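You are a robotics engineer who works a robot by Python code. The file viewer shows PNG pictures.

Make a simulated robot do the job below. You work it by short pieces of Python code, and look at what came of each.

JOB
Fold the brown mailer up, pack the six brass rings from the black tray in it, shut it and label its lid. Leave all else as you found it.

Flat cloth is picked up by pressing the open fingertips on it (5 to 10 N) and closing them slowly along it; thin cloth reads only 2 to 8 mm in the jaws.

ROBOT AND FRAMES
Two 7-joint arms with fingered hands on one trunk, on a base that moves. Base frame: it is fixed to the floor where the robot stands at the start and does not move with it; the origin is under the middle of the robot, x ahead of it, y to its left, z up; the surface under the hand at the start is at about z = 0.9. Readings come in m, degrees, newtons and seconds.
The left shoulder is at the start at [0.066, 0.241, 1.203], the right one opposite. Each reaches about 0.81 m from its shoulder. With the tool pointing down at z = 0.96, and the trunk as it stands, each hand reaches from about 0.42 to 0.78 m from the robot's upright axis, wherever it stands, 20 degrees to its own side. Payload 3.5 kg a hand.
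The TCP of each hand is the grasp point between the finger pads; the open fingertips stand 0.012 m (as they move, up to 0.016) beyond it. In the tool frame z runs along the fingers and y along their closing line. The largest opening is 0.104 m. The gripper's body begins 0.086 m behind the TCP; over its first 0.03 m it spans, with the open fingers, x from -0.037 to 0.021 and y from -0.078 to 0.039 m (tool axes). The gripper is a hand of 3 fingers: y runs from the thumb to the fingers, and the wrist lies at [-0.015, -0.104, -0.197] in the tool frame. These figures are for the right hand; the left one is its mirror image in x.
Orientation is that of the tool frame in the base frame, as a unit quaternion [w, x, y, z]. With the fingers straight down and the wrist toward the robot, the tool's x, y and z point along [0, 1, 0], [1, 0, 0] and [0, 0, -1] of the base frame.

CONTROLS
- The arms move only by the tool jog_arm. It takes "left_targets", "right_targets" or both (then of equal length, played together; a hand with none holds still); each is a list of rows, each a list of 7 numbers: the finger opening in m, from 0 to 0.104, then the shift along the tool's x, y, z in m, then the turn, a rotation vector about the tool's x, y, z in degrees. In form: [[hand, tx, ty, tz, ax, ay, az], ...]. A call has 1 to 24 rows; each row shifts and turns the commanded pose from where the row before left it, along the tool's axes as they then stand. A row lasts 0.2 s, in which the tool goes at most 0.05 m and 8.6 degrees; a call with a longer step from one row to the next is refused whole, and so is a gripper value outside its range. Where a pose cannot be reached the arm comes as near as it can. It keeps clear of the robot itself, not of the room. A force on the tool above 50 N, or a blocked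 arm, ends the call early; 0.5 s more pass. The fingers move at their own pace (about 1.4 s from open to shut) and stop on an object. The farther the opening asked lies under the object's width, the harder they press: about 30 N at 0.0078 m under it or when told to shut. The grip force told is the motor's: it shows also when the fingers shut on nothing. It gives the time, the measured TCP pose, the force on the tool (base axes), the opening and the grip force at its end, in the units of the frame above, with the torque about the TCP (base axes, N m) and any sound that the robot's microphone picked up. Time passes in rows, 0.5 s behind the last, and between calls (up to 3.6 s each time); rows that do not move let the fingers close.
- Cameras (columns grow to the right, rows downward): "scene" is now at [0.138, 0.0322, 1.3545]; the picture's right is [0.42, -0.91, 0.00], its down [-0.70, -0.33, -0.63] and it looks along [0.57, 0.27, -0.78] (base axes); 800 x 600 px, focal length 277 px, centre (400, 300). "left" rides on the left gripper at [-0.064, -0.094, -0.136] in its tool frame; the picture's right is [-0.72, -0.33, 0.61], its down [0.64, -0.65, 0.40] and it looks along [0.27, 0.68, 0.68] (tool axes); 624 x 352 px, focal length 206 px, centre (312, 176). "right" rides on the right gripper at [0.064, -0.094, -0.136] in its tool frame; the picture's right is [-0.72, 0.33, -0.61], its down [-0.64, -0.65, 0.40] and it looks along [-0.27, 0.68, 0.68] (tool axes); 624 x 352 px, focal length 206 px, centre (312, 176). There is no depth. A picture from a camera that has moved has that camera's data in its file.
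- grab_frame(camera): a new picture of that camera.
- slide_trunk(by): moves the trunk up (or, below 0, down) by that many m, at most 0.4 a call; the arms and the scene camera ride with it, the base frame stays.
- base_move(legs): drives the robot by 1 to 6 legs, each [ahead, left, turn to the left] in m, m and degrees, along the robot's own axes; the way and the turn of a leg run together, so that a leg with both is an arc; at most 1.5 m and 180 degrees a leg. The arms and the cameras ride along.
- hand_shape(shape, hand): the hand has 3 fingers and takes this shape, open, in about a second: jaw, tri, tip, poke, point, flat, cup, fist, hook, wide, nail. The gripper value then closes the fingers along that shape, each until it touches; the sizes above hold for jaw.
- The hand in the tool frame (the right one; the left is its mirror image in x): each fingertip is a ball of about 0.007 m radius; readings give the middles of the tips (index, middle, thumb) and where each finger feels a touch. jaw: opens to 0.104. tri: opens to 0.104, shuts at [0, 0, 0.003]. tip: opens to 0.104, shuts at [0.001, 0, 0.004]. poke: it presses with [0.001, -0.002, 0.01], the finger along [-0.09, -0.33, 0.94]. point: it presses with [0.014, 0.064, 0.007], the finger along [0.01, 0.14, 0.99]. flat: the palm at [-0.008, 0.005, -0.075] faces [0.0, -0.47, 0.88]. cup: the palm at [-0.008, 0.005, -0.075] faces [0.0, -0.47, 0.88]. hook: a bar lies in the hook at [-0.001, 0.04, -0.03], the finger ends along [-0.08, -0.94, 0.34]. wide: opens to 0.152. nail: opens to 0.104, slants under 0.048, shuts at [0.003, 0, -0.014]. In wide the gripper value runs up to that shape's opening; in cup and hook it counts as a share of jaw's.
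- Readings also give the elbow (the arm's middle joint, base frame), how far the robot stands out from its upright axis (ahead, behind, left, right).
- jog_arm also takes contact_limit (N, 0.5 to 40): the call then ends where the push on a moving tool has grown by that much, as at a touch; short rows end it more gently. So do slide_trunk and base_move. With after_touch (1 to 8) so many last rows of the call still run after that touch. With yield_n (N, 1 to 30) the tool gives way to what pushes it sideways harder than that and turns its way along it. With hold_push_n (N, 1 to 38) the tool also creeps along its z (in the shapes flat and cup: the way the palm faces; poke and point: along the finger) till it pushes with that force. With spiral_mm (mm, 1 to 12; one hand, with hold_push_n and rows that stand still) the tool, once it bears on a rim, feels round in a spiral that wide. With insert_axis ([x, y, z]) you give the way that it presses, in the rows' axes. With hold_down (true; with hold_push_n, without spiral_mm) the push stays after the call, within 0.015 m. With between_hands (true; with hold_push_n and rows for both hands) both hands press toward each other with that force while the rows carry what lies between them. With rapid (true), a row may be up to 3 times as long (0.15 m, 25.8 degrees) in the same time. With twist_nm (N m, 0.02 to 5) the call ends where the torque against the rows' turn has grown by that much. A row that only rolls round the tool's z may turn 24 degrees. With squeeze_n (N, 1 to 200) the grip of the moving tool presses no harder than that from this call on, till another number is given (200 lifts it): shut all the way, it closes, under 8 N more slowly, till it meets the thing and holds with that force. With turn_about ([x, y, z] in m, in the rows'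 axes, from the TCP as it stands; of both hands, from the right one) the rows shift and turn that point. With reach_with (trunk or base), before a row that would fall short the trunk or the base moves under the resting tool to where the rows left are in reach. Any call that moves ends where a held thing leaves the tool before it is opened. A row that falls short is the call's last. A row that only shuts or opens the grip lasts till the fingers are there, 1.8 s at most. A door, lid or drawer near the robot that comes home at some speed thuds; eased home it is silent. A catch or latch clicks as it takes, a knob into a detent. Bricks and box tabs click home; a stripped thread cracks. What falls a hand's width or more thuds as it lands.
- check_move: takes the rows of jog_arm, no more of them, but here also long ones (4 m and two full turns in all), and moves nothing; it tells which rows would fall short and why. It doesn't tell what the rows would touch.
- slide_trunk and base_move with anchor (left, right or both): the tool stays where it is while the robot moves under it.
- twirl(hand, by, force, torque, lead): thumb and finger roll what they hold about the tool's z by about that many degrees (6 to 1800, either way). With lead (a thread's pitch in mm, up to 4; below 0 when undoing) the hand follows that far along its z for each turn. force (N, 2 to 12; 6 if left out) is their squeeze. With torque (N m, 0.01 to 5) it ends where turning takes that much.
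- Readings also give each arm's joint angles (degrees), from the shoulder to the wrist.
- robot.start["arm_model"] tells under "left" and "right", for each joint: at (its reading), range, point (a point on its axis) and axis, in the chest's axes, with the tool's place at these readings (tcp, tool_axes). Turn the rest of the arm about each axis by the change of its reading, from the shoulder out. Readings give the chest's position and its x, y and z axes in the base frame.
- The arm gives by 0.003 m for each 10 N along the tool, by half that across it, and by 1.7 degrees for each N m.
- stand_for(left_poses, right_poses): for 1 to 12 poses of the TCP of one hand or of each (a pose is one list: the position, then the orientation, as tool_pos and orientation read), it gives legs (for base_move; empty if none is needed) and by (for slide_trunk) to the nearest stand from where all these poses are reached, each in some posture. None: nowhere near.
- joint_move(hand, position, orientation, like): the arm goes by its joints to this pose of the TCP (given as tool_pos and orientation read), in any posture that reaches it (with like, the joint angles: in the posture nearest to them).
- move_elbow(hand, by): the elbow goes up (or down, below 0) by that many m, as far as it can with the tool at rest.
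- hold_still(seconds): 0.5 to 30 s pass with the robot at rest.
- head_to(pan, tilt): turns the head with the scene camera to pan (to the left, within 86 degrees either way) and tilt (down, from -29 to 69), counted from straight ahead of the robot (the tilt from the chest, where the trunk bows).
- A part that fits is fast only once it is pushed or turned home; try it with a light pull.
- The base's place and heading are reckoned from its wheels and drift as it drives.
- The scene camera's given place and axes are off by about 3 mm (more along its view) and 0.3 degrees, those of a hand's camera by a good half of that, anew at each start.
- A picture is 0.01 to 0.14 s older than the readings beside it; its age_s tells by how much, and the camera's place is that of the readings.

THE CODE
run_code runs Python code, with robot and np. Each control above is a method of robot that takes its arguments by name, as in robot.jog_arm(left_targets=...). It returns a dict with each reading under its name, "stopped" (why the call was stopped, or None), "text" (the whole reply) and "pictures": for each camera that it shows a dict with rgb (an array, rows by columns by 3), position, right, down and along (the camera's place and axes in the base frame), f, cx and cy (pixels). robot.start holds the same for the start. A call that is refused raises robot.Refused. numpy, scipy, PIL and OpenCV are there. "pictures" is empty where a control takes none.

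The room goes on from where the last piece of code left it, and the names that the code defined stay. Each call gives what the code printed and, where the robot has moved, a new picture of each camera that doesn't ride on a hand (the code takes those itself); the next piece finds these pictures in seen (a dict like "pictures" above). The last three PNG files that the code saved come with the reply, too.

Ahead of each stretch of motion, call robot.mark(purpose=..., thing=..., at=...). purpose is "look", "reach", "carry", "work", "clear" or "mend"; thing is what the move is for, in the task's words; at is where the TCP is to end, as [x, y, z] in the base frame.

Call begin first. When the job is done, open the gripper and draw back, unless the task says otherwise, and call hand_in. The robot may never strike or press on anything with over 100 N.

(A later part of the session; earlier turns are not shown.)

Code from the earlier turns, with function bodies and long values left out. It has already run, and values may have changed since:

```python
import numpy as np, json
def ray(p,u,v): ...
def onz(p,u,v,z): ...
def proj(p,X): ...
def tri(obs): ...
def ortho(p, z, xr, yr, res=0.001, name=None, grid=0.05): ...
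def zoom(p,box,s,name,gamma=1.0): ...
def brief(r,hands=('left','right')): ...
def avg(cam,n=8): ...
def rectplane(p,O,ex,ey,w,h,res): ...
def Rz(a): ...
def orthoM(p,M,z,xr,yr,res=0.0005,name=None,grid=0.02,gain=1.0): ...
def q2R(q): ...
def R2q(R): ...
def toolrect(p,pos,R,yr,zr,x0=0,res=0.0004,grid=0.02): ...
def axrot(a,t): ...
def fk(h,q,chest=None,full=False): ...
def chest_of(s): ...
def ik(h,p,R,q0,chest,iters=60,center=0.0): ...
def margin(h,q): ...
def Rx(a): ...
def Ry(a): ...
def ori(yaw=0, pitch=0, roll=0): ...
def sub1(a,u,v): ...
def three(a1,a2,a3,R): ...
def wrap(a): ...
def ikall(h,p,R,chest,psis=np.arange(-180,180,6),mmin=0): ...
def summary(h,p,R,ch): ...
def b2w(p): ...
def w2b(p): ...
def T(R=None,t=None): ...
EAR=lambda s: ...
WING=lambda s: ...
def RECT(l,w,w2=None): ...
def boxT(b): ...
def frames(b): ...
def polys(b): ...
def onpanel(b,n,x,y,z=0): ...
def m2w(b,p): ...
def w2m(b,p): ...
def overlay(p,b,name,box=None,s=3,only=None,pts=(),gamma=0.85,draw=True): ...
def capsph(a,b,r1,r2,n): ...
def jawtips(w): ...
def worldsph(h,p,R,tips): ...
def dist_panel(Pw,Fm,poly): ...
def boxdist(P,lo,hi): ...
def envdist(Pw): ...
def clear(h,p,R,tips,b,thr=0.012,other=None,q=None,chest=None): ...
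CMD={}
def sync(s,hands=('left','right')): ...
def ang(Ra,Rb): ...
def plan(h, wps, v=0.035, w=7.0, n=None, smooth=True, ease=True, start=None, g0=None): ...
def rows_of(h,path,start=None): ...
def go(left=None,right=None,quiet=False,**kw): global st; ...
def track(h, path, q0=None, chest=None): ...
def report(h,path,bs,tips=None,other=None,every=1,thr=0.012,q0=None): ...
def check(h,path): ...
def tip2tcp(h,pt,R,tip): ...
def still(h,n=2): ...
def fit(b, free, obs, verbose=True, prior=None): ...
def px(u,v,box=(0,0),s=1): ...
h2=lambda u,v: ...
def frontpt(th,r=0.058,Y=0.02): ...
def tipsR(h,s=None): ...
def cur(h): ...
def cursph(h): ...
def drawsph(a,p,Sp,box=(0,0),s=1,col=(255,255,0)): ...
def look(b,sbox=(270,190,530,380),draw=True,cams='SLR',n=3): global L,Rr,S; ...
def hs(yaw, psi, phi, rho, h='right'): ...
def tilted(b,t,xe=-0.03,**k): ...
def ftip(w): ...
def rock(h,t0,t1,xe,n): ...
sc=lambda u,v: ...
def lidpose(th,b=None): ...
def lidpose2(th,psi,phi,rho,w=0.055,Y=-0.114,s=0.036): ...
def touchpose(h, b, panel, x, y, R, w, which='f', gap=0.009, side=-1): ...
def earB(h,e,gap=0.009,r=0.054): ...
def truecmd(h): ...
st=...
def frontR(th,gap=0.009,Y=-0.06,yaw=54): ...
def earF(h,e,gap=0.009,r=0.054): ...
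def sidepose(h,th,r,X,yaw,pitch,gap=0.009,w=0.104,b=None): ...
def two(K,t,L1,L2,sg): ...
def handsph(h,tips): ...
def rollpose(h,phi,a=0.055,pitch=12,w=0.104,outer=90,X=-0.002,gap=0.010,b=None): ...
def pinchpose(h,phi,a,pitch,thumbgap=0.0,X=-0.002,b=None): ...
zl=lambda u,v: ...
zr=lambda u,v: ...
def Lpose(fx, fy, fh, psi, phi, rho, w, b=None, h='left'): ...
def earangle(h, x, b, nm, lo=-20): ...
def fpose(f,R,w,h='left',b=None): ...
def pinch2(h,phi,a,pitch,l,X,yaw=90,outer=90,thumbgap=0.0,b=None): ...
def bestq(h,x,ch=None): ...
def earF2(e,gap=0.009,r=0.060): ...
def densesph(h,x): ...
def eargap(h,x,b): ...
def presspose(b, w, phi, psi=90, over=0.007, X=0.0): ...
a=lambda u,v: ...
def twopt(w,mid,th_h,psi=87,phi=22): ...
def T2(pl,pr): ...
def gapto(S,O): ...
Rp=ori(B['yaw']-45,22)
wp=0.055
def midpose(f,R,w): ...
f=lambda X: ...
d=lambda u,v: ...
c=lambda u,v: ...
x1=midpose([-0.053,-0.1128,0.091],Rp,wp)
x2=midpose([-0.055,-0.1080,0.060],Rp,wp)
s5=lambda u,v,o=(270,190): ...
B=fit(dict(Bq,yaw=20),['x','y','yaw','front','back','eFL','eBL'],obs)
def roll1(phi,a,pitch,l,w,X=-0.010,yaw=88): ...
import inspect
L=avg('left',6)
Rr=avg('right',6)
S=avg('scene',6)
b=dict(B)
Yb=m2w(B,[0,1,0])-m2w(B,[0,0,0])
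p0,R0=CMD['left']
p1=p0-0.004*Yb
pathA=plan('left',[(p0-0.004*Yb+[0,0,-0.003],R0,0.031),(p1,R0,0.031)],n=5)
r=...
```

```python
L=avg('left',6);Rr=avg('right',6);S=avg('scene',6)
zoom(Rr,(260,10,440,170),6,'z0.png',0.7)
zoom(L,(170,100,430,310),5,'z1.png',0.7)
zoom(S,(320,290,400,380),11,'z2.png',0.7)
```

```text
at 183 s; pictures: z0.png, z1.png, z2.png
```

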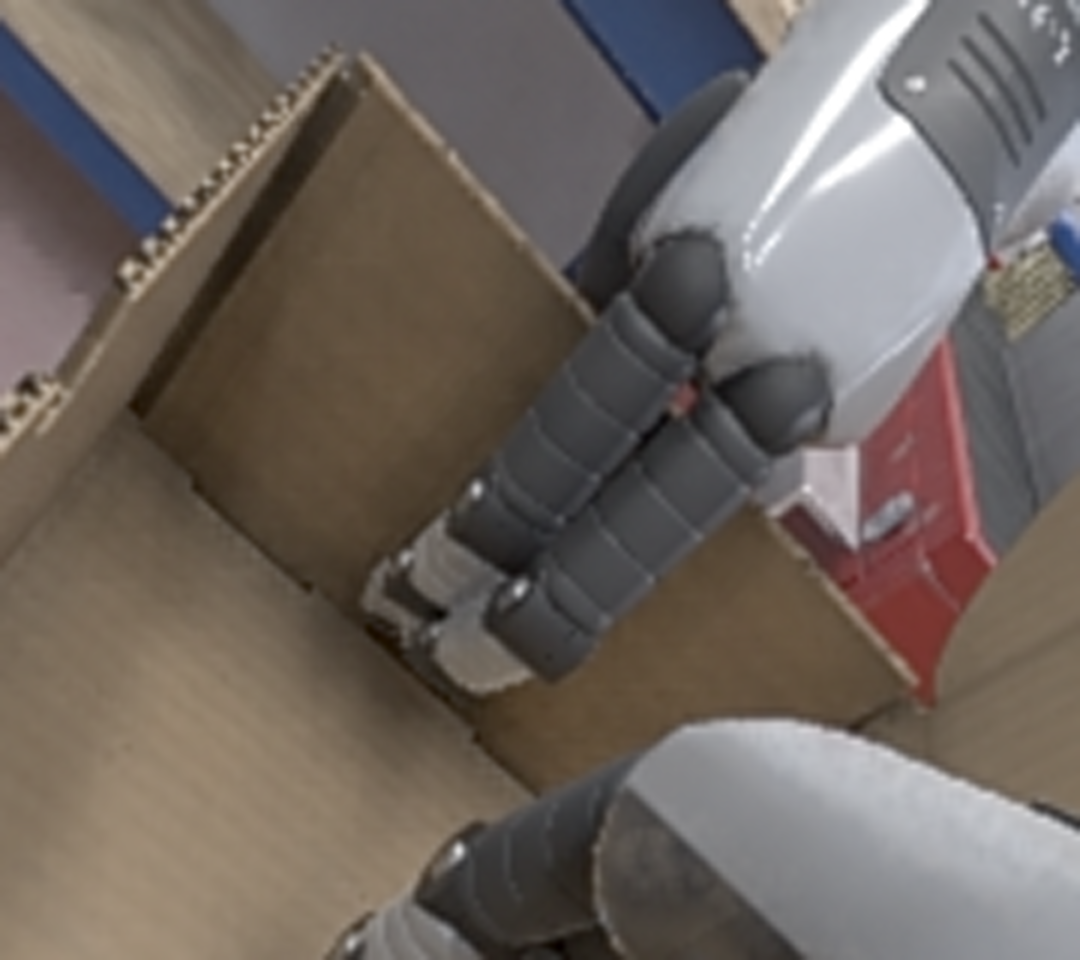

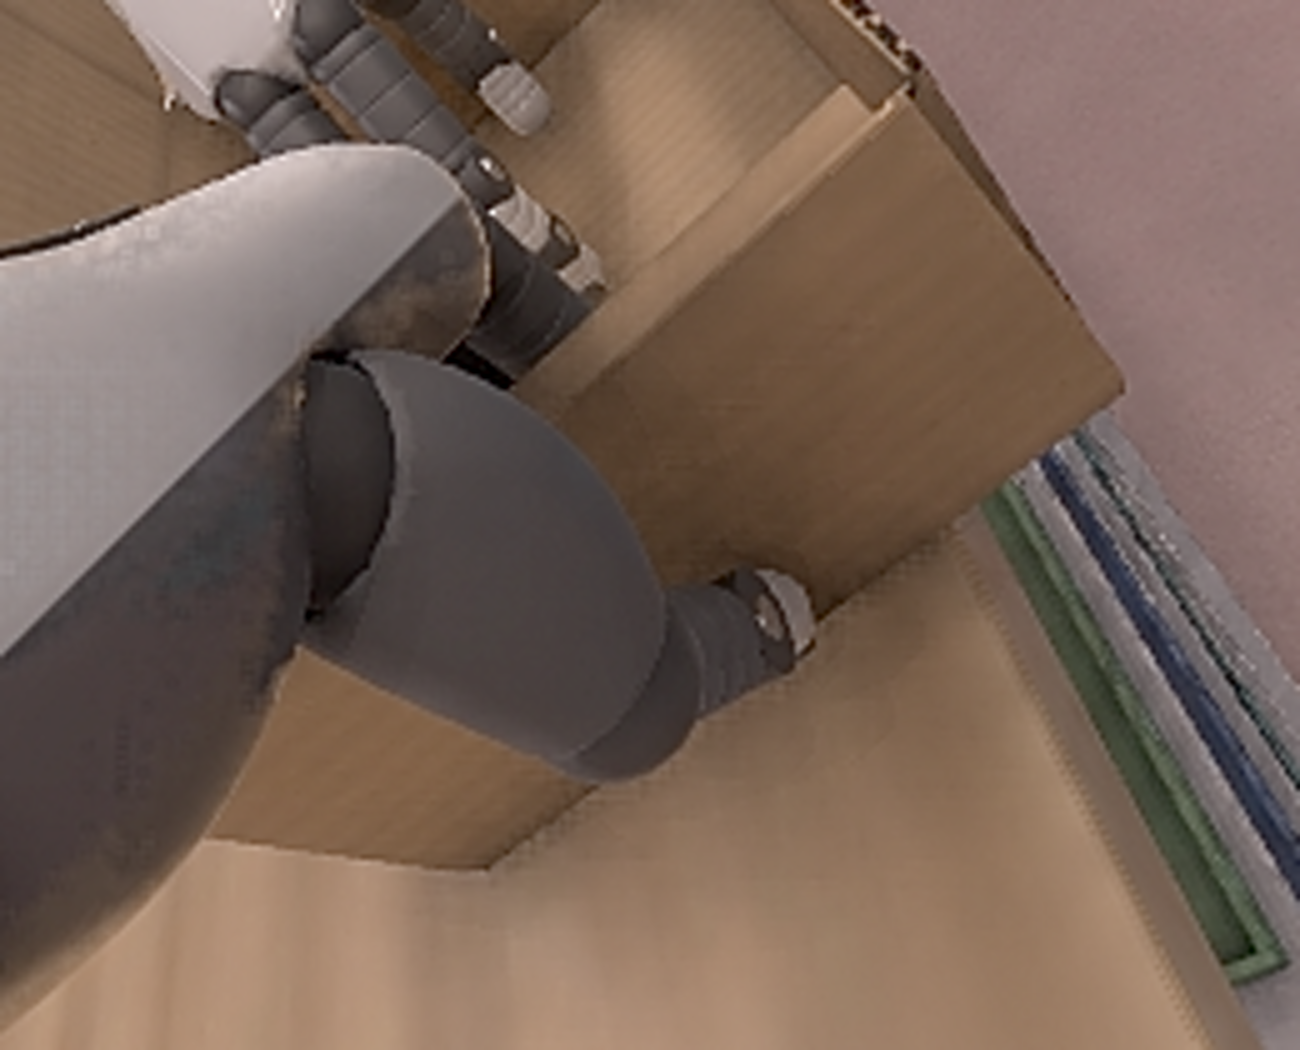

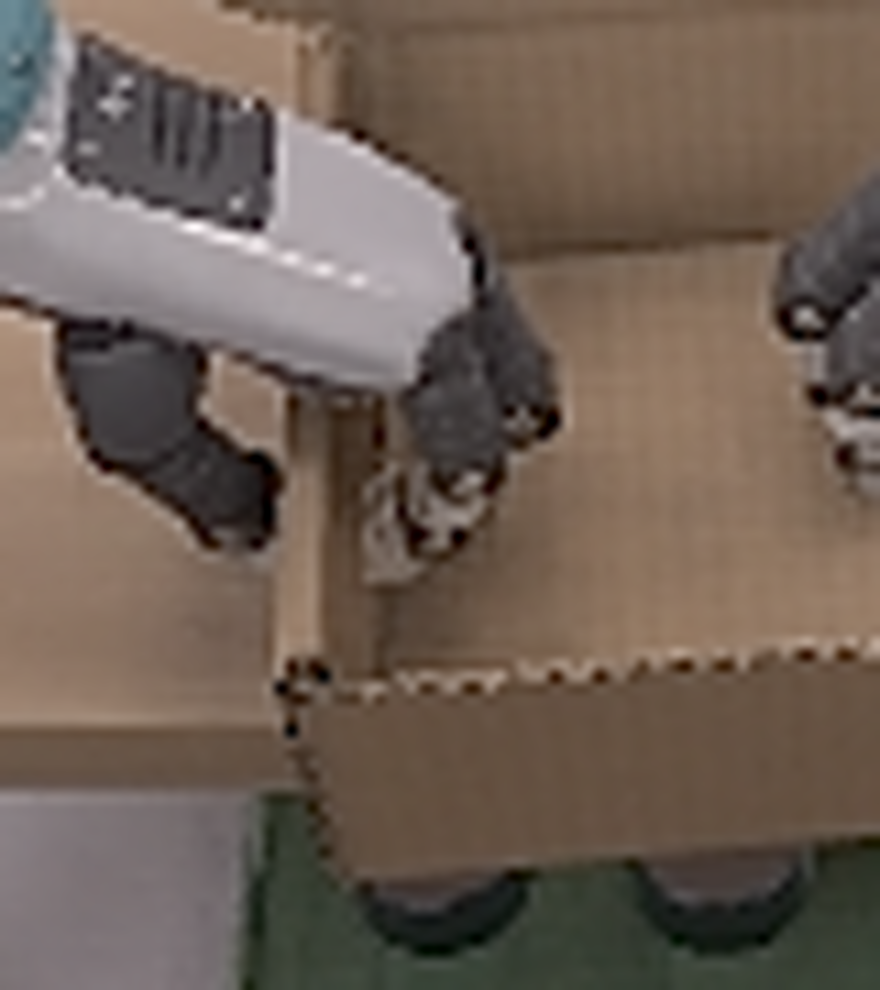

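```python
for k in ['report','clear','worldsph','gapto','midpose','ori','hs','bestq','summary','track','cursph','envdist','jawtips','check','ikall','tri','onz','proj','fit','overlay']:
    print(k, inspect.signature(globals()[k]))
cf=tri([(L,170+848/5,100+86/5),(Rr,260+364/6,10+54/6)])
print(cf, np.round(w2m(B,cf[0] if isinstance(cf,tuple) else cf),4))
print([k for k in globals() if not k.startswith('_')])
```

```text
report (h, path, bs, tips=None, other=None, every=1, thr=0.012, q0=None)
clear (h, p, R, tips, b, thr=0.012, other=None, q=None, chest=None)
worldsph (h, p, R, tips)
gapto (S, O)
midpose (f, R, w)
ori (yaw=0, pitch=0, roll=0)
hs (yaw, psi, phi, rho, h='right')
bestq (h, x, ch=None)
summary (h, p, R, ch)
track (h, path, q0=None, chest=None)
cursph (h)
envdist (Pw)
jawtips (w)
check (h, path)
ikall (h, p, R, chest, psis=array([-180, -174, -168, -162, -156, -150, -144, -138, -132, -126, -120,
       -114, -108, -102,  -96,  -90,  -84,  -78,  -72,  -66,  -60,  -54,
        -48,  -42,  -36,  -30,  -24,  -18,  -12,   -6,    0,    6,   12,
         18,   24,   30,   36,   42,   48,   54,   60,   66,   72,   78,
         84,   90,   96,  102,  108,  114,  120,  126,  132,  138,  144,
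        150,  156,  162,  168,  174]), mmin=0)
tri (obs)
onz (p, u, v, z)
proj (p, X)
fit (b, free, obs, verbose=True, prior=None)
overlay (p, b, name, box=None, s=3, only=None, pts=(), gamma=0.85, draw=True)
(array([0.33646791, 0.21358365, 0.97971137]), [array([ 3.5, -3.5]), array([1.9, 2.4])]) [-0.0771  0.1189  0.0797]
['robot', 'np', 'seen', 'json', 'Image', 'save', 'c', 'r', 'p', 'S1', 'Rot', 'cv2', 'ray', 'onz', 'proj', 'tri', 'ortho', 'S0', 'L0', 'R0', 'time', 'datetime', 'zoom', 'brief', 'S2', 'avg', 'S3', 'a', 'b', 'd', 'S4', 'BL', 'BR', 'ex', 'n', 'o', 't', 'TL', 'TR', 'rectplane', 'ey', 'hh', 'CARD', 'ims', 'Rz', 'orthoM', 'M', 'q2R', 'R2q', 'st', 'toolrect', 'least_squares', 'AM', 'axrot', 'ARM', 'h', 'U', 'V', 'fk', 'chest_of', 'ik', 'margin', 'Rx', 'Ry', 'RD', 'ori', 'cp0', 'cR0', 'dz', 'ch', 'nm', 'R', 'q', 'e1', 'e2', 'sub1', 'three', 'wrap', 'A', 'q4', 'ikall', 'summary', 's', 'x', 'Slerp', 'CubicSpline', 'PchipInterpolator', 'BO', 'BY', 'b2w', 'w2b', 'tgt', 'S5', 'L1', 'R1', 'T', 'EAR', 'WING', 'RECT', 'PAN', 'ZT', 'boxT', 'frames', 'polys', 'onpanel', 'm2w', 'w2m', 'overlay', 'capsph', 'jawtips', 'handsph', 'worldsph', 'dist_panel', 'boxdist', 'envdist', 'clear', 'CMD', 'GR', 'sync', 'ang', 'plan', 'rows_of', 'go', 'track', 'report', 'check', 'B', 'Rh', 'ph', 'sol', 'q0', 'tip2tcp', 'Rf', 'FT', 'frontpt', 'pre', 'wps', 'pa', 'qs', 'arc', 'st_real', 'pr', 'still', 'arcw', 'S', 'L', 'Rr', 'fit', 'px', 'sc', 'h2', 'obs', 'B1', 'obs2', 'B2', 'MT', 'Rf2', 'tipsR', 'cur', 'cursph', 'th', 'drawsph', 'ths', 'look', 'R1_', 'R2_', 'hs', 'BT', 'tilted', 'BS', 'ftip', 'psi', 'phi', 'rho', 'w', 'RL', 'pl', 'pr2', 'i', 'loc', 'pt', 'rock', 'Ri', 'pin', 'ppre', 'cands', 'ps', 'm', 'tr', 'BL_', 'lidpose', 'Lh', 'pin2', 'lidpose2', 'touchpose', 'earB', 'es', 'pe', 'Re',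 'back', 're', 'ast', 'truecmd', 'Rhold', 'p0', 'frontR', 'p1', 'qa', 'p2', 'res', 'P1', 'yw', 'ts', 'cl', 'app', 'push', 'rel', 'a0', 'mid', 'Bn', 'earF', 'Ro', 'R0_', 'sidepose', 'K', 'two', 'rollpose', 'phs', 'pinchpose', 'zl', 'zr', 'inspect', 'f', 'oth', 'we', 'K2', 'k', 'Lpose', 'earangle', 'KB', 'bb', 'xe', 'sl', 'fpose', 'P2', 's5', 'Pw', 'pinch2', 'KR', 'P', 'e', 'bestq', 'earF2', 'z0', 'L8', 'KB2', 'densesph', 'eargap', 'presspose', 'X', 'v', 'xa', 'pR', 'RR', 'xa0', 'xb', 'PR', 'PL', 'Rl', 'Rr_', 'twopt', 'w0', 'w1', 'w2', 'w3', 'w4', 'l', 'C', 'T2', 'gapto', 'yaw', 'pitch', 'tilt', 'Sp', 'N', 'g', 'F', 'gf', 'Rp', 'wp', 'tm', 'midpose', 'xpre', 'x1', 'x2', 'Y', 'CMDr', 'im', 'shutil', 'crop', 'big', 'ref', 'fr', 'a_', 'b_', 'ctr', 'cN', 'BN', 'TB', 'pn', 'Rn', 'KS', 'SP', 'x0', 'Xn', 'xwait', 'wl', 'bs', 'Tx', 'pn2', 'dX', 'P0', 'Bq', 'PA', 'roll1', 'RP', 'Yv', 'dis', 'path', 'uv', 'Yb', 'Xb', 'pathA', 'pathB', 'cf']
at 183 s; pictures: none, as the robot has not moved
```

```python
print(wp, np.round(Rp,3), x1, x2)
B.update(oL=90,lL=68,iL=112,eFL=90,eBL=90)
sh=m2w(B,[0,0.001,0]); B['x'],B['y']=sh[0],sh[1]
print(np.round(w2m(B,cur('left')[0]),4))
O=cursph('left'); print(type(O), np.shape(O[0]) if isinstance(O,tuple) else np.shape(O))
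print(jawtips(0.05))
print(clear('right',*cur('right'),jawtips(0.07),B,other=O))
def midR(f,R,w,idx=1):
    return m2w(B,f)-R@jawtips(w)[idx]
res=[]
for X in [0.03,0.04,0.05]:
  for yaw in [60,70,80,90,100]:
    for pitch in [-20,-10,0,10,20]:
      for roll in [-15,0,15]:
        for w in [0.05,0.07]:
            R=ori(B['yaw']+yaw,pitch,roll)
            p=midR([X,0.1165,0.089],R,w)
            Sx=worldsph('right',p,R,jawtips(w))
            g=gapto(Sx,O)
            res.append((g,X,yaw,pitch,roll,w,p,R))
res.sort(key=lambda x:-(x[0] if np.isscalar(x[0]) else x[0][0]))
for x in res[:0]: print(x[:6])
import collections
cnt=0
for x in res:
    g=x[0] if np.isscalar(x[0]) else x[0][0]
    if g<0.006: break
    c=clear('right',x[6],x[7],jawtips(x[5]),B,thr=0.006)
    if not any(('lid' in s or 'wL' in s or 'wR' in s or 'tuck' in s or 'back' in s) for s in c):
        print(np.round(g,4),x[1:6],c,bestq('right',(x[6],x[7],x[5]))); cnt+=1
        if cnt>25: break
```

```text
0.055 [[ 0.73   0.634  0.256]
 [ 0.684 -0.677 -0.273]
 [ 0.     0.375 -0.927]] (array([0.38126499, 0.07758579, 0.98178481]), array([[ 0.72984978,  0.63382989,  0.2560839 ],
       [ 0.68360756, -0.67670494, -0.27340654],
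       [ 0.        ,  0.37460659, -0.92718385]]), 0.055) (array([0.37942301, 0.08244862, 0.95078481]), array([[ 0.72984978,  0.63382989,  0.2560839 ],
       [ 0.68360756, -0.67670494, -0.27340654],
       [ 0.        ,  0.37460659, -0.92718385]]), 0.055)
[-0.0119  0.1209  0.0215]
<class 'numpy.ndarray'> (52, 4)
[[ 0.006  0.032  0.004]
 [-0.011  0.032  0.004]
 [ 0.    -0.033  0.003]]
['fing-bench:3', 'thumb-bench:4', 'fing-base:0', 'thumb-base:1', 'thumb-iR:9']
Traceback (most recent call last):
  File "code140", line 19, in <module>
    g=gapto(Sx,O)
  File "code107", line 2, in gapto
    def gapto(S,O): return (np.linalg.norm(S[:,None,:3]-O[None,:,:3],axis=-1)-O[None,:,3]-S[:,None,3]).min()
                                           ~^^^^^^^^^^^
TypeError: tuple indices must be integers or slices, not tuple
at 183 s; pictures: none, as the robot has not moved
```

```python
t_=worldsph('right',*cur('right'),jawtips(0.07)); print(type(t_[0]),type(t_[1]),np.shape(t_[0]))
def WS(h,p,R,w):
    tp=jawtips(w)*(np.array([-1,1,1]) if h=='left' else 1)
    t_=worldsph(h,p,R,tp)
    return t_[0] if isinstance(t_[0],np.ndarray) and t_[0].ndim==2 else t_[1]
print(np.round(ori(-47,22,0),3))
res=[]
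for X in [-0.06,-0.05,0.03,0.04,0.05]:
  for yaw in [40,50,60,70,80,90,100,110,120]:
    for pitch in [15,22,30]:
      for roll in [-15,0,15]:
        for w in [0.055]:
          for idx in [0,1]:
            R=ori(B['yaw']+yaw,pitch,roll)
            p=midR([X,0.1165,0.089],R,w,idx)
            g=gapto(WS('right',p,R,w),O)
            res.append((g,X,yaw,pitch,roll,w,idx,p,R))
res.sort(key=lambda x:-x[0])
cnt=0
for x in res:
    g=x[0]
    if g<0.004: break
    c=clear('right',x[7],x[8],jawtips(x[5]),B,thr=0.005)
    if not any(('lid' in s or 'wL' in s or 'wR' in s or 'tuck' in s or 'back' in s or 'front' in s) for s in c):
        bq=bestq('right',(x[7],x[8],x[5]))
        if bq is None: continue
        print(np.round(g,4),x[1:7],c,bq); cnt+=1
        if cnt>45: break
```

```text
9   -89.53313691  75.05917941 120.32290024
 -49.51558035 -67.67206243]
0.0194 (-0.06, 110, 22, 0, 0.055, 1) ['fing-eFL:4', 'fing-oL:2', 'fing-lL:-2', 'fing-iL:-2'] [ 69.46707874  10.17042251 -83.53571454  57.89342182 129.42740668
 -64.97662546 -87.68924926]
0.0192 (-0.06, 40, 30, -15, 0.055, 1) ['fing-eFL:4', 'fing-oL:0', 'fing-lL:-2', 'fing-iL:-2'] [ 16.7502782   12.24168986 -45.62195648 112.08829363  24.33744778
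 -45.49115539 -13.14106642]
0.0189 (-0.06, 100, 22, 0, 0.055, 1) ['fing-eFL:4', 'fing-oL:2', 'fing-lL:-2', 'fing-iL:-2'] [ 67.44542537  17.41859644 -83.65670497  72.38972174 124.05123666
 -51.4195306  -75.79989787]
0.0188 (-0.06, 110, 30, 0, 0.055, 1) ['fing-eFL:4', 'fing-oL:2', 'fing-lL:-2', 'fing-iL:-2'] [ 64.69578361   8.54660275 -77.82632251  50.94187999 132.8195831
 -70.07651635 -95.16867295]
0.0186 (-0.06, 100, 30, 0, 0.055, 1) ['fing-eFL:4', 'fing-oL:2', 'fing-lL:-2', 'fing-iL:-2'] [ 58.15583181  16.20155563 -71.66517975  67.95191635 122.95747378
 -57.52974847 -82.8234022 ]
0.0174 (-0.06, 120, 15, 15, 0.055, 1) ['fing-eFL:4', 'fing-oL:2', 'fing-lL:-2', 'fing-iL:-2'] [ 74.41450502  11.1233831  -89.21637047  64.20189918 125.80720992
 -59.74309356 -74.19651786]
0.0169 (-0.06, 60, 30, 0, 0.055, 1) ['fing-eFL:4', 'fing-oL:1', 'fing-lL:-2', 'fing-iL:-2'] [ 21.77904765  15.29041019 -44.45639934 107.08739782  46.02211035
 -44.20958727 -21.86545433]
0.0167 (-0.06, 50, 30, 0, 0.055, 1) ['fing-eFL:4', 'fing-oL:2', 'fing-lL:-2', 'fing-iL:-2'] [ 16.44471197  12.45009505 -45.21926586 111.73258405  25.37122723
 -44.36840772  -6.21798595]
0.0166 (-0.06, 40, 30, 0, 0.055, 1) ['fing-eFL:4', 'fing-oL:2', 'fing-lL:-2', 'fing-iL:-2'] [ 12.33942073   8.89664976 -47.6258575  114.11948739   4.90422979
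 -46.47321607   8.71971056]
0.0166 (-0.06, 110, 15, 15, 0.055, 1) ['fing-eFL:4', 'fing-oL:2', 'fing-lL:-2', 'fing-iL:-2'] [ 73.38083407  17.08684358 -89.58464606  76.50124779 118.58777527
 -48.12969118 -60.17256588]
0.0159 (-0.06, 120, 22, 15, 0.055, 1) ['fing-eFL:4', 'fing-oL:2', 'fing-lL:-2', 'fing-iL:-2'] [ 69.53333511  10.36939345 -83.53092926  58.51847546 128.72101536
 -64.32428685 -80.21573788]
0.0157 (-0.06, 40, 22, -15, 0.055, 1) ['fing-eFL:4', 'fing-oL:1', 'fing-lL:-2', 'fing-iL:-2'] [ 21.07904116   9.55205814 -45.63664364 112.3527715   24.3865798
 -58.22061137  -9.61431216]
0.0155 (-0.06, 110, 22, 15, 0.055, 1) ['fing-eFL:4', 'fing-oL:2', 'fing-lL:-2', 'fing-iL:-2'] [ 67.53362732  17.50869951 -83.66097747  72.8337879  123.08090363
 -50.95539158 -68.07852756]
0.0152 (0.05, 60, 30, -15, 0.055, 0) ['fing-oL:2', 'fing-lL:-2', 'fing-iL:-2'] [ 62.71315545  14.99922793 -77.67749373  64.49878249 119.20038275
 -29.18022003 -73.51509168]
0.0151 (-0.06, 40, 30, 15, 0.055, 1) ['fing-eFL:4', 'fing-oL:2', 'fing-lL:-2', 'fing-iL:-2'] [ 13.25462489   7.43853156 -54.31557999 114.28010313 -13.95904376
 -52.25111966  35.51317958]
0.0146 (-0.06, 50, 30, 15, 0.055, 1) ['fing-eFL:4', 'fing-oL:2', 'fing-lL:-2', 'fing-iL:-2'] [ 12.56195648   8.77287759 -47.21839789 114.13491937   5.86862843
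 -47.36776485  16.01859954]
0.0145 (-0.06, 50, 15, -15, 0.055, 1) ['fing-eFL:4', 'fing-oL:-0', 'fing-lL:-2', 'fing-iL:-2'] [ 37.73149581  16.00566905 -55.14953678 106.84255782  42.61589283
 -59.51407411  -8.75985889]
0.0145 (-0.06, 110, 30, 15, 0.055, 1) ['fing-eFL:4', 'fing-oL:2', 'fing-lL:-2', 'fing-iL:-2'] [ 58.5098038   15.82647524 -71.680279    67.4234688  122.37645058
 -57.96911294 -74.36760008]
0.0144 (-0.06, 120, 30, 15, 0.055, 1) ['fing-eFL:4', 'fing-oL:2', 'fing-lL:-2', 'fing-iL:-2'] [ 65.00970372   8.06486317 -77.83228075  50.25401617 132.25633902
 -70.43220938 -86.9007741 ]
0.0144 (0.05, 50, 30, -15, 0.055, 0) ['fing-oL:2', 'fing-lL:-2', 'fing-iL:-2'] [ 68.04024626  19.15493244 -91.06738428  76.28961316  95.71188729
 -10.41877773 -37.15797064]
0.0143 (-0.06, 60, 22, 0, 0.055, 1) ['fing-eFL:4', 'fing-oL:1', 'fing-lL:-2', 'fing-iL:-2'] [ 25.91761804  13.02192871 -45.3528209  108.12116359  40.63149505
 -55.63850183 -14.58457406]
0.0141 (0.04, 70, 15, 15, 0.055, 0) ['fing-oL:2', 'fing-lL:-2', 'fing-iL:-2'] [ 73.17035852  16.51698    -90.28251234  78.83552258  72.21229685
 -28.83878099   4.50280698]
0.014 (-0.06, 60, 30, 15, 0.055, 1) ['fing-eFL:4', 'fing-oL:2', 'fing-lL:-2', 'fing-iL:-2'] [ 16.75248     12.30684231 -44.90355518 111.62277487  25.98221015
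 -45.34600727   1.42327853]
0.0137 (-0.06, 70, 30, 15, 0.055, 1) ['fing-eFL:4', 'fing-oL:2', 'fing-lL:-2', 'fing-iL:-2'] [ 22.15680089  15.13243525 -44.25309727 106.8701928   46.22361641
 -45.16122334 -13.85446129]
0.0136 (-0.06, 80, 30, 15, 0.055, 1) ['fing-eFL:4', 'fing-oL:2', 'fing-lL:-2', 'fing-iL:-2'] [ 36.04340283  22.65657852 -56.25975456 100.05380988  68.83245651
 -38.05310745 -23.67597744]
0.0135 (-0.06, 50, 22, 0, 0.055, 1) ['fing-eFL:4', 'fing-oL:2', 'fing-lL:-2', 'fing-iL:-2'] [ 20.70619728   9.78504446 -45.70150613 112.44245173  23.78355914
 -57.34730873  -2.61741659]
0.0132 (0.04, 80, 15, 15, 0.055, 0) ['fing-oL:2', 'fing-lL:-2', 'fing-iL:-2'] [ 73.87711764  14.04306036 -89.26148628  69.27315929  99.76709739
 -32.08146422 -28.87577946]
0.0131 (0.05, 40, 30, -15, 0.055, 0) ['fing-oL:2', 'fing-lL:-2', 'fing-iL:-2'] [ 63.32198893  20.0777495  -87.02774482  84.69590549  26.52639776
 -17.33330069  30.83822877]
0.0131 (-0.05, 100, 15, -15, 0.055, 1) ['fing-eFL:3', 'fing-oL:2', 'fing-lL:-2', 'fing-iL:-2'] [ 75.00936548   7.49052753 -88.98307169  56.43176494 128.03466273
 -64.93105302 -89.34449105]
0.013 (0.04, 80, 22, 15, 0.055, 0) ['fing-oL:2', 'fing-lL:-2', 'fing-iL:-2'] [ 71.33066513  15.95348766 -89.53100207  68.76647159 113.4362659
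 -26.42502268 -42.81764779]
0.0129 (0.04, 80, 30, 15, 0.055, 0) ['fing-oL:2', 'fing-lL:-2', 'fing-iL:-2'] [ 61.70570809  16.23638048 -77.70365921  66.36707501 118.80153584
 -28.82763226 -57.46774207]
0.0129 (-0.06, 40, 22, 0, 0.055, 1) ['fing-eFL:4', 'fing-oL:2', 'fing-lL:-2', 'fing-iL:-2'] [ 20.16209101   8.98329369 -51.44145068 114.67296206   7.18028731
 -59.2905405   14.25365963]
0.0128 (-0.05, 100, 22, -15, 0.055, 1) ['fing-eFL:3', 'fing-oL:2', 'fing-lL:-2', 'fing-iL:-2'] [ 70.24716956   7.95603977 -83.37939073  53.2231632  129.80725118
 -67.36061029 -95.91458284]
0.0127 (-0.06, 40, 15, -15, 0.055, 1) ['fing-eFL:4', 'fing-oL:1', 'fing-lL:-2', 'fing-iL:-2'] [ 32.60902755  12.81533435 -54.14819949 110.98650963  27.57755745
 -63.89896267   2.67839457]
0.0121 (-0.06, 60, 15, 0, 0.055, 1) ['fing-eFL:4', 'fing-oL:1', 'fing-lL:-2', 'fing-iL:-2'] [ 37.29281666  16.21019644 -55.49665185 107.51828157  40.67009457
 -59.01980776  -1.74499134]
0.0121 (-0.06, 80, 22, 15, 0.055, 1) ['fing-eFL:4', 'fing-oL:2', 'fing-lL:-2', 'fing-iL:-2'] [ 39.64883341  20.78233538 -57.16067794 102.05870521  59.46395008
 -47.34068888 -13.39994684]
0.0121 (0.04, 60, 15, 0, 0.055, 0) ['fing-oL:2', 'fing-lL:-2', 'fing-iL:-2'] [ 73.26518445  16.30140628 -90.13542555  77.79814517  76.24141657
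 -28.46581705  -5.19584747]
0.012 (-0.05, 90, 30, -15, 0.055, 1) ['fing-eFL:3', 'fing-oL:2', 'fing-lL:-3', 'fing-iL:-3'] [ 59.09829088  15.05406186 -71.58971255  65.52749474 122.89120268
 -58.40618445 -91.16741159]
0.0119 (-0.05, 90, 22, -15, 0.055, 1) ['fing-eFL:3', 'fing-oL:2', 'fing-lL:-3', 'fing-iL:-3'] [ 68.20473955  15.7177732  -83.48820692  68.78738127 124.85313541
 -53.45878719 -83.81864382]
0.0118 (-0.05, 80, 30, -15, 0.055, 1) ['fing-eFL:2', 'fing-oL:1', 'fing-lL:-4', 'fing-iL:-4'] [ 55.44232616  21.03601346 -71.6096008   78.99503667 115.19863823
 -44.86398376 -78.9640673 ]
0.0117 (-0.05, 90, 15, -15, 0.055, 1) ['fing-eFL:3', 'fing-oL:2', 'fing-lL:-2', 'fing-iL:-2'] [ 73.97604746  14.3414927  -89.26920478  70.24980912 122.33121423
 -52.5603477  -76.01947889]
0.0115 (-0.06, 70, 22, 15, 0.055, 1) ['fing-eFL:4', 'fing-oL:2', 'fing-lL:-2', 'fing-iL:-2'] [ 26.08190504  12.89912928 -45.48402007 108.23530854  39.76156275
 -56.20517793  -7.06439807]
0.0114 (-0.06, 40, 22, 15, 0.055, 1) ['fing-eFL:4', 'fing-oL:2', 'fing-lL:-2', 'fing-iL:-2'] [ 21.00201751   6.69901983 -57.56068156 114.65344782  -7.83240808
 -65.53609784  36.38619636]
at 183 s; pictures: none, as the robot has not moved
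```

```python
for X,yaw,pitch,roll in [(0.035,90,22,0),(0.04,90,22,0),(0.04,85,22,0),(0.04,80,22,0),(0.04,80,22,8),(0.04,70,22,0),(0.04,70,22,8),(0.04,65,22,8),(0.042,70,20,8),(0.035,70,22,10),(0.035,80,22,12)]:
    R=ori(B['yaw']+yaw,pitch,roll); p=midR([X,0.1165,0.089],R,0.055,0)
    tips=[np.round(w2m(B,p+R@t),4) for t in jawtips(0.055)]
    print((X,yaw,pitch,roll),round(gapto(WS('right',p,R,0.055),O),4),clear('right',p,R,jawtips(0.055),B,thr=0.015),np.round(bestq('right',(p,R,0.055))),tips[1:])
```

```text
(0.035, 90, 22, 0) 0.0032 ['fing-eBL:5', 'fing-lid:14', 'palm-lid:0', 'flange-lid:-11', 'wrist-lid:-27', 'wrist-wR:-19', 'flange-tuck:0', 'wrist-tuck:-26', 'fing-oL:2', 'fing-lL:-2', 'fing-iL:-2'] [ 72.   1. -82.  33. 134. -59. -88.] [array([0.052 , 0.1165, 0.089 ]), array([0.041 , 0.0512, 0.0637])]
(0.04, 90, 22, 0) 0.0081 ['fing-eBL:5', 'fing-lid:9', 'palm-lid:-5', 'flange-lid:-16', 'wrist-lid:-32', 'fing-wL:10', 'wrist-wR:-23', 'flange-tuck:-3', 'wrist-tuck:-31', 'fing-oL:2', 'fing-lL:-2', 'fing-iL:-2'] [ 74.  -2. -88.  28. 142. -60. -92.] [array([0.057 , 0.1165, 0.089 ]), array([0.046 , 0.0512, 0.0637])]
(0.04, 85, 22, 0) 0.0088 ['fing-eBL:5', 'fing-lid:11', 'palm-lid:6', 'flange-lid:-3', 'wrist-lid:-14', 'fing-wL:11', 'wrist-wR:-9', 'flange-tuck:8', 'wrist-tuck:-14', 'fing-oL:2', 'fing-lL:-2', 'fing-iL:-2'] [ 71.   5. -83.  44. 131. -51. -81.] [array([0.0569, 0.115 , 0.089 ]), array([0.0403, 0.0509, 0.0637])]
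(0.04, 80, 22, 0) 0.0094 ['fing-eBL:5', 'fing-lid:11', 'palm-lid:14', 'flange-lid:10', 'wrist-lid:3', 'fing-wL:10', 'wrist-wR:8', 'wrist-tuck:4', 'fing-oL:2', 'fing-lL:-2', 'fing-iL:-2'] [ 70.  10. -83.  54. 125. -43. -72.] [array([0.0567, 0.1135, 0.089 ]), array([0.0346, 0.0512, 0.0637])]
(0.04, 80, 22, 8) 0.0113 ['fing-eBL:5', 'fing-lid:10', 'fing-wL:8', 'fing-oL:2', 'fing-lL:-2', 'fing-iL:-2'] [ 72.  14. -89.  62. 125. -32. -60.] [array([0.0562, 0.1114, 0.0881]), array([0.0249, 0.0527, 0.0636])]
(0.04, 70, 22, 0) 0.0104 ['fing-eBL:5', 'fing-lid:11', 'fing-wL:10', 'fing-oL:2', 'fing-lL:-2', 'fing-iL:-2'] [ 71.  16. -90.  68. 115. -27. -51.] [array([0.056 , 0.1107, 0.089 ]), array([0.0233, 0.0531, 0.0637])]
(0.04, 70, 22, 8) 0.0122 ['fing-eBL:5', 'fing-lid:9', 'fing-wL:9', 'fing-oL:2', 'fing-lL:-2', 'fing-iL:-2'] [ 71.  18. -90.  75.  97. -21. -27.] [array([0.0551, 0.1087, 0.0881]), array([0.0141, 0.0563, 0.0636])]
(0.04, 65, 22, 8) 0.0126 ['fing-eBL:5', 'fing-lid:9', 'fing-wL:9', 'fing-oL:2', 'fing-lL:-2', 'fing-iL:-2'] [ 70.  19. -91.  80.  75. -19.  -3.] [array([0.0543, 0.1074, 0.0881]), array([0.0089, 0.0588, 0.0636])]
(0.042, 70, 20, 8) 0.0144 ['fing-eBL:5', 'fing-lid:7', 'fing-wL:6', 'fing-oL:2', 'fing-lL:-2', 'fing-iL:-2'] [ 72.  17. -90.  74.  95. -24. -24.] [array([0.0571, 0.1087, 0.0882]), array([0.0158, 0.0555, 0.0659])]
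(0.035, 70, 22, 10) 0.0078 ['fing-eBL:6', 'fing-lid:13', 'fing-wL:13', 'fing-oL:2', 'fing-lL:-2', 'fing-iL:-2'] [ 71.  19. -90.  78.  89. -20. -17.] [array([0.0498, 0.1082, 0.0879]), array([0.0068, 0.0573, 0.0637])]
(0.035, 80, 22, 12) 0.0073 ['fing-eBL:6', 'fing-lid:13', 'fing-wL:13', 'fing-oL:2', 'fing-lL:-2', 'fing-iL:-2'] [ 71.  16. -89.  68. 117. -28. -49.] [array([0.0508, 0.1104, 0.0877]), array([0.0152, 0.054 , 0.0638])]
at 183 s; pictures: none, as the robot has not moved
```

```python
truecmd('right'); print(CMD['right'][0],cur('right')[0])
Rp=ori(B['yaw']+73,22,4); wp=0.055
phov=midR([0.04,0.1165,0.089+0.008],Rp,wp,0)
print(np.round(w2m(B,phov),4))
pc=cur('right')[0]
wpsR=[(m2w(B,[0.004,-0.036,0.035]),ori(B['yaw']+84,3,0),0.066),
      (m2w(B,[0.020,0.02,0.078]),ori(B['yaw']+77,15,3),wp),
      (m2w(B,[0.036,0.055,0.092]),ori(B['yaw']+74,21,4),wp),
      (phov,Rp,wp)]
pathR=plan('right',wpsR,v=0.03)
report('right',pathR,B,other=O,thr=0.012)
print([round(gapto(WS('right',x[0],x[1],x[2]),O),3) for x in pathR])
print(check('right',pathR))
```

```text
[0.46634171 0.09031045 0.90487751] [0.4674 0.0935 0.9143]
[0.0335 0.0831 0.0877]
0 ([54, 17, -56, 66, 80, -68, -58], 40) ['fing-bench:11', 'thumb-bench:10', 'fing-base:8', 'thumb-base:7', 'thumb-iR:9']
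1 ([55, 18, -55, 68, 83, -67, -57], 41) []
2 ([54, 17, -53, 71, 83, -64, -52], 40) []
3 ([52, 15, -51, 72, 81, -60, -48], 38) ['fing-other:18']
4 ([52, 13, -49, 71, 80, -56, -47], 35) ['fing-other:16']
5 ([51, 9, -48, 69, 78, -53, -46], 32) ['fing-lid:6', 'fing-wL:7', 'fing-other:16']
6 ([51, 8, -49, 69, 77, -51, -44], 31) ['fing-lid:10', 'fing-wL:9', 'fing-oL:10', 'fing-lL:6', 'fing-iL:6', 'fing-other:11', 'thumb-other:23']
[np.float64(0.051), np.float64(0.046), np.float64(0.03), np.float64(0.018), np.float64(0.016), np.float64(0.016), np.float64(0.011)]
check right every row is in reach
right fingertips at the last pose, as now bent (base frame): [[0.447, 0.261, 0.999], [0.464, 0.259, 0.999], [0.452, 0.183, 0.969]]
None
at 183 s; pictures: scene
```

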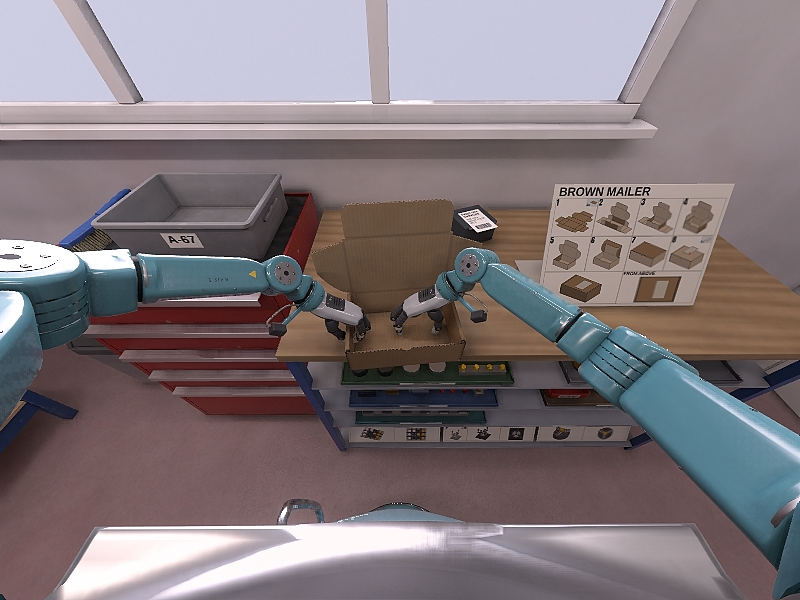

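```python
robot.mark(purpose='reach',thing='brown mailer (left ledge)',at=list(map(float,phov)))
r=go(right=pathR)
L=avg('left',5);Rr=avg('right',5);S=avg('scene',6)
tip=cur('right')[0]+cur('right')[1]@np.array(r['right_fingertips'][0]); print(np.round(w2m(B,tip),4), np.round(w2m(B,cur('left')[0]),4))
zoom(Rr,(230,110,420,270),6,'z0.png',0.7)
zoom(L,(170,60,430,310),4,'z1.png',0.7)
zoom(S,(320,280,410,375),11,'z2.png',0.7)
```

```text
t 185.1 stopped None
  right [0.4537, 0.2209, 0.9852] [-0.013, 0.007, 0.982, 0.188] F [-0.9, 0.4, 0.1] w 0.0544 gf 0.0 q [51.4, 8.2, -50.4, 69.0, 77.5, -50.6, -43.5] elb [0.3044, -0.1751, 1.1155]
   left_touch : [[-0.004, 0.0055, 0.0019], [0.0102, 0.0062, 0.0014], [-0.0001, -0.0028, 0.0011]]
   right joints allow a turn about the tool's z of : [100.0, -40.0]
   stops so far : 1, the hardest at 50 N
   err mm right [ 1.4  1.1 -2.5] 0.5
[0.0421 0.1165 0.0942] [-0.0111  0.1199  0.0217]
at 185 s; pictures: scene, z0.png, z1.png, z2.png
```

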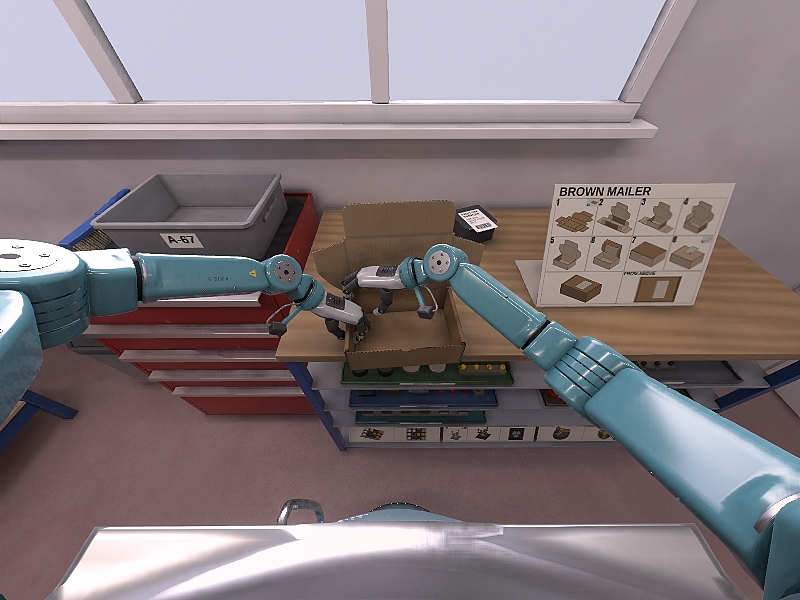

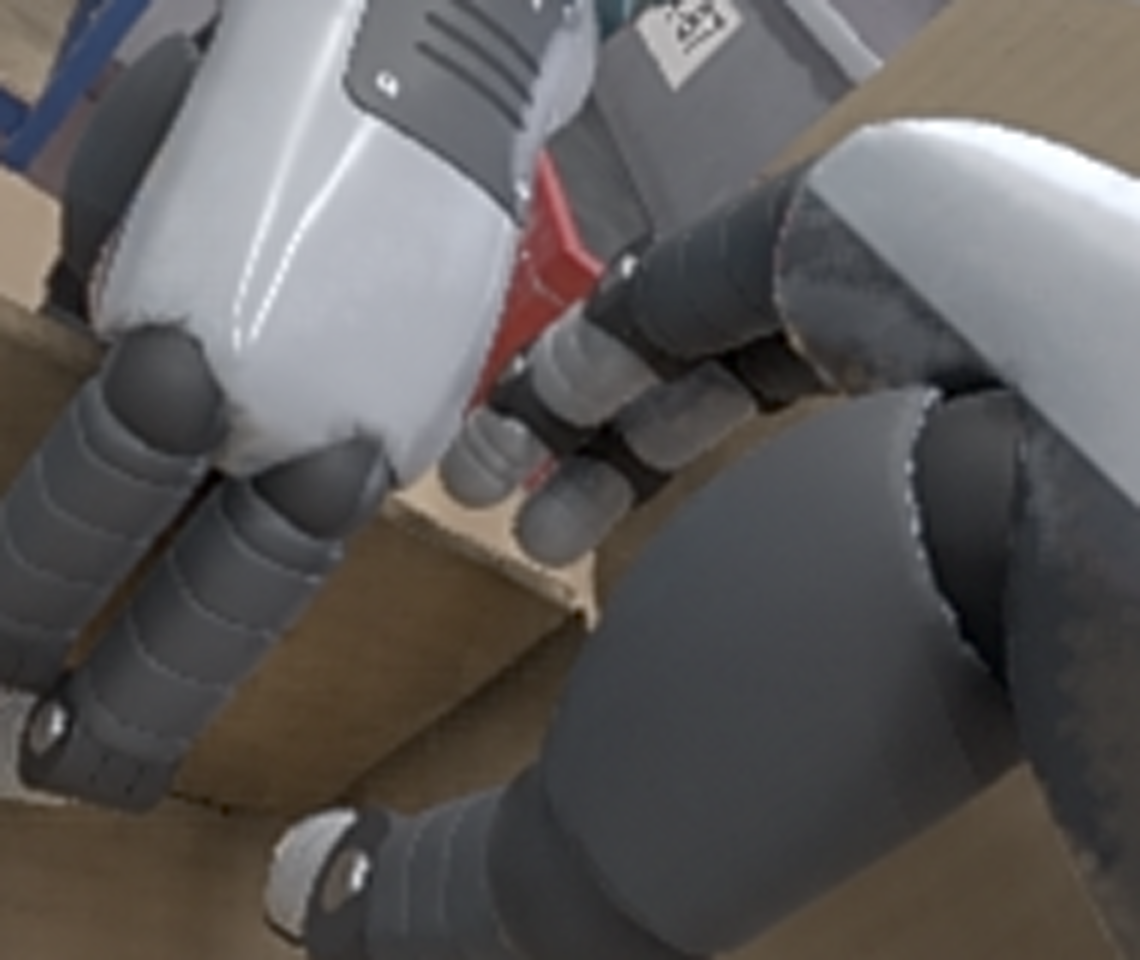

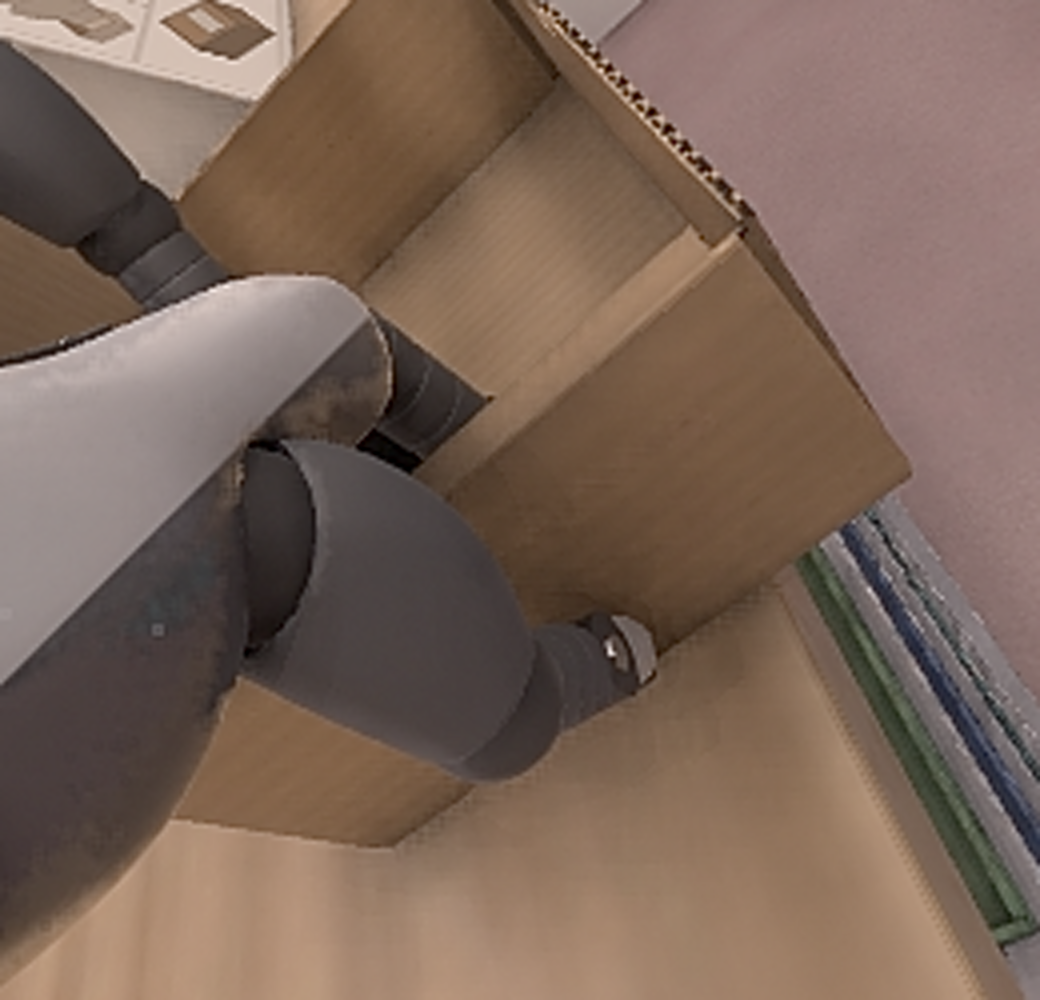

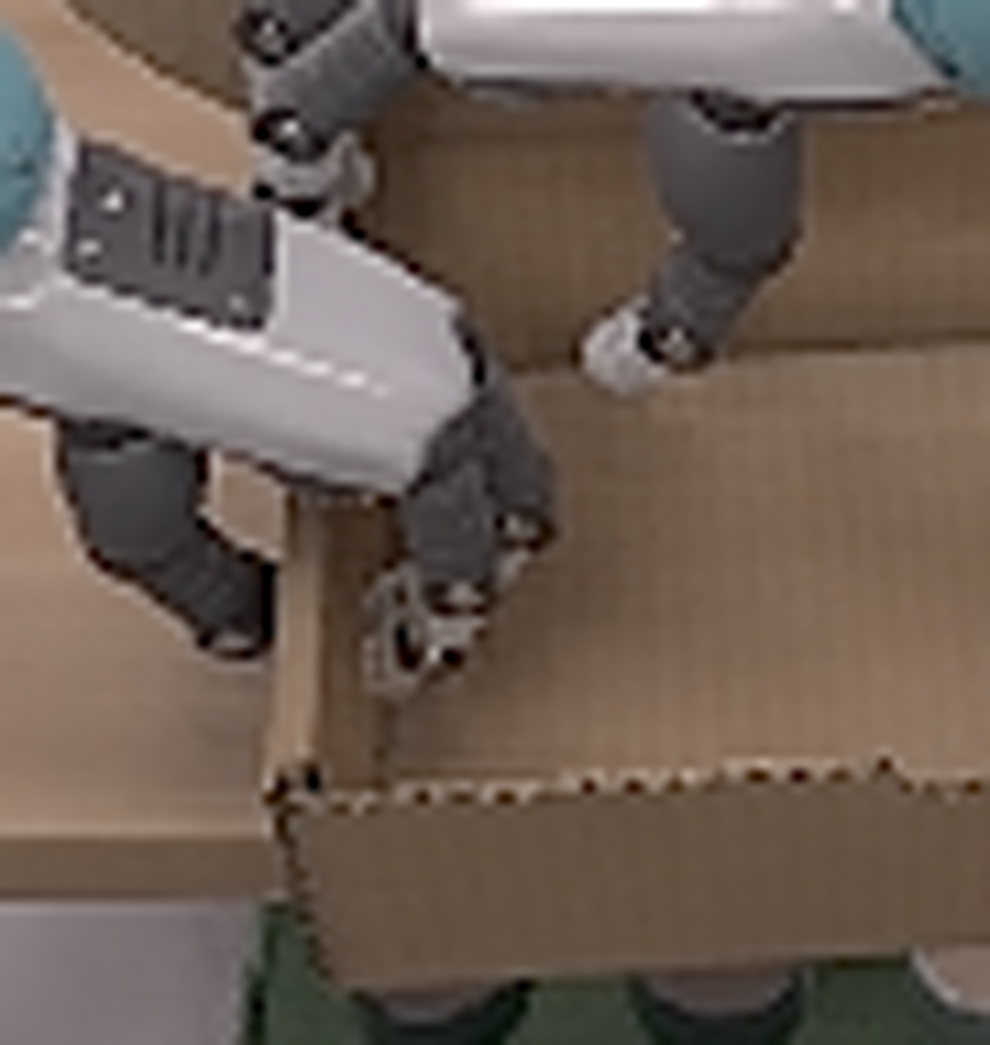

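```python
f6=lambda u,v:(230+u/6,110+v/6)
for i,uv in enumerate([(480,465),(555,525),(305,878)]):
    tp=cur('right')[0]+cur('right')[1]@np.array(st['right_fingertips'][i])
    pp=np.array(proj(Rr,tp)).ravel()
    print(i,np.round((pp[:2]-[230,110])*6),uv, np.round(w2m(B,tp),4))
for z in [0.980,0.982,0.984]:
    print(z,[np.round(w2m(B,onz(Rr,*f6(*uv),z)),4) for uv in [(392,495),(480,548),(578,606),(5,295),(100,345)]])
print([np.round(w2m(B,onz(Rr,*f6(*uv),0.903)),4) for uv in [(180,795),(290,812),(60,803)]])
print([np.round(w2m(B,onz(Rr,*f6(*uv),0.978)),4) for uv in [(440,470),(530,490),(595,550)]])
```

```text
0 [485. 462.] (480, 465) [0.0421 0.1165 0.0942]
1 [563. 522.] (555, 525) [0.0577 0.1102 0.0948]
2 [340. 871.] (305, 878) [0.0239 0.0546 0.0693]
0.98 [array([0.0344, 0.117 , 0.08  ]), array([0.0534, 0.1143, 0.08  ]), array([0.0768, 0.1113, 0.08  ]), array([-0.0331,  0.1194,  0.08  ]), array([-0.0188,  0.1187,  0.08  ])]
0.982 [array([0.0322, 0.1141, 0.082 ]), array([0.0509, 0.1115, 0.082 ]), array([0.0738, 0.1086, 0.082 ]), array([-0.0339,  0.1165,  0.082 ]), array([-0.0199,  0.1158,  0.082 ])]
0.984 [array([0.03  , 0.1113, 0.084 ]), array([0.0483, 0.1087, 0.084 ]), array([0.0708, 0.1058, 0.084 ]), array([-0.0347,  0.1136,  0.084 ]), array([-0.021 ,  0.1129,  0.084 ])]
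[array([0.0453, 0.1092, 0.003 ]), array([0.071 , 0.1122, 0.003 ]), array([0.0213, 0.1013, 0.003 ])]
[array([0.0502, 0.1334, 0.078 ]), array([0.076 , 0.1419, 0.078 ]), array([0.0918, 0.1334, 0.078 ])]
at 185 s; pictures: none, as the robot has not moved
```

```python
look(B,draw=True,n=5)
```

```text
at 185 s; pictures: o0.png, o1.png, o2.png
```

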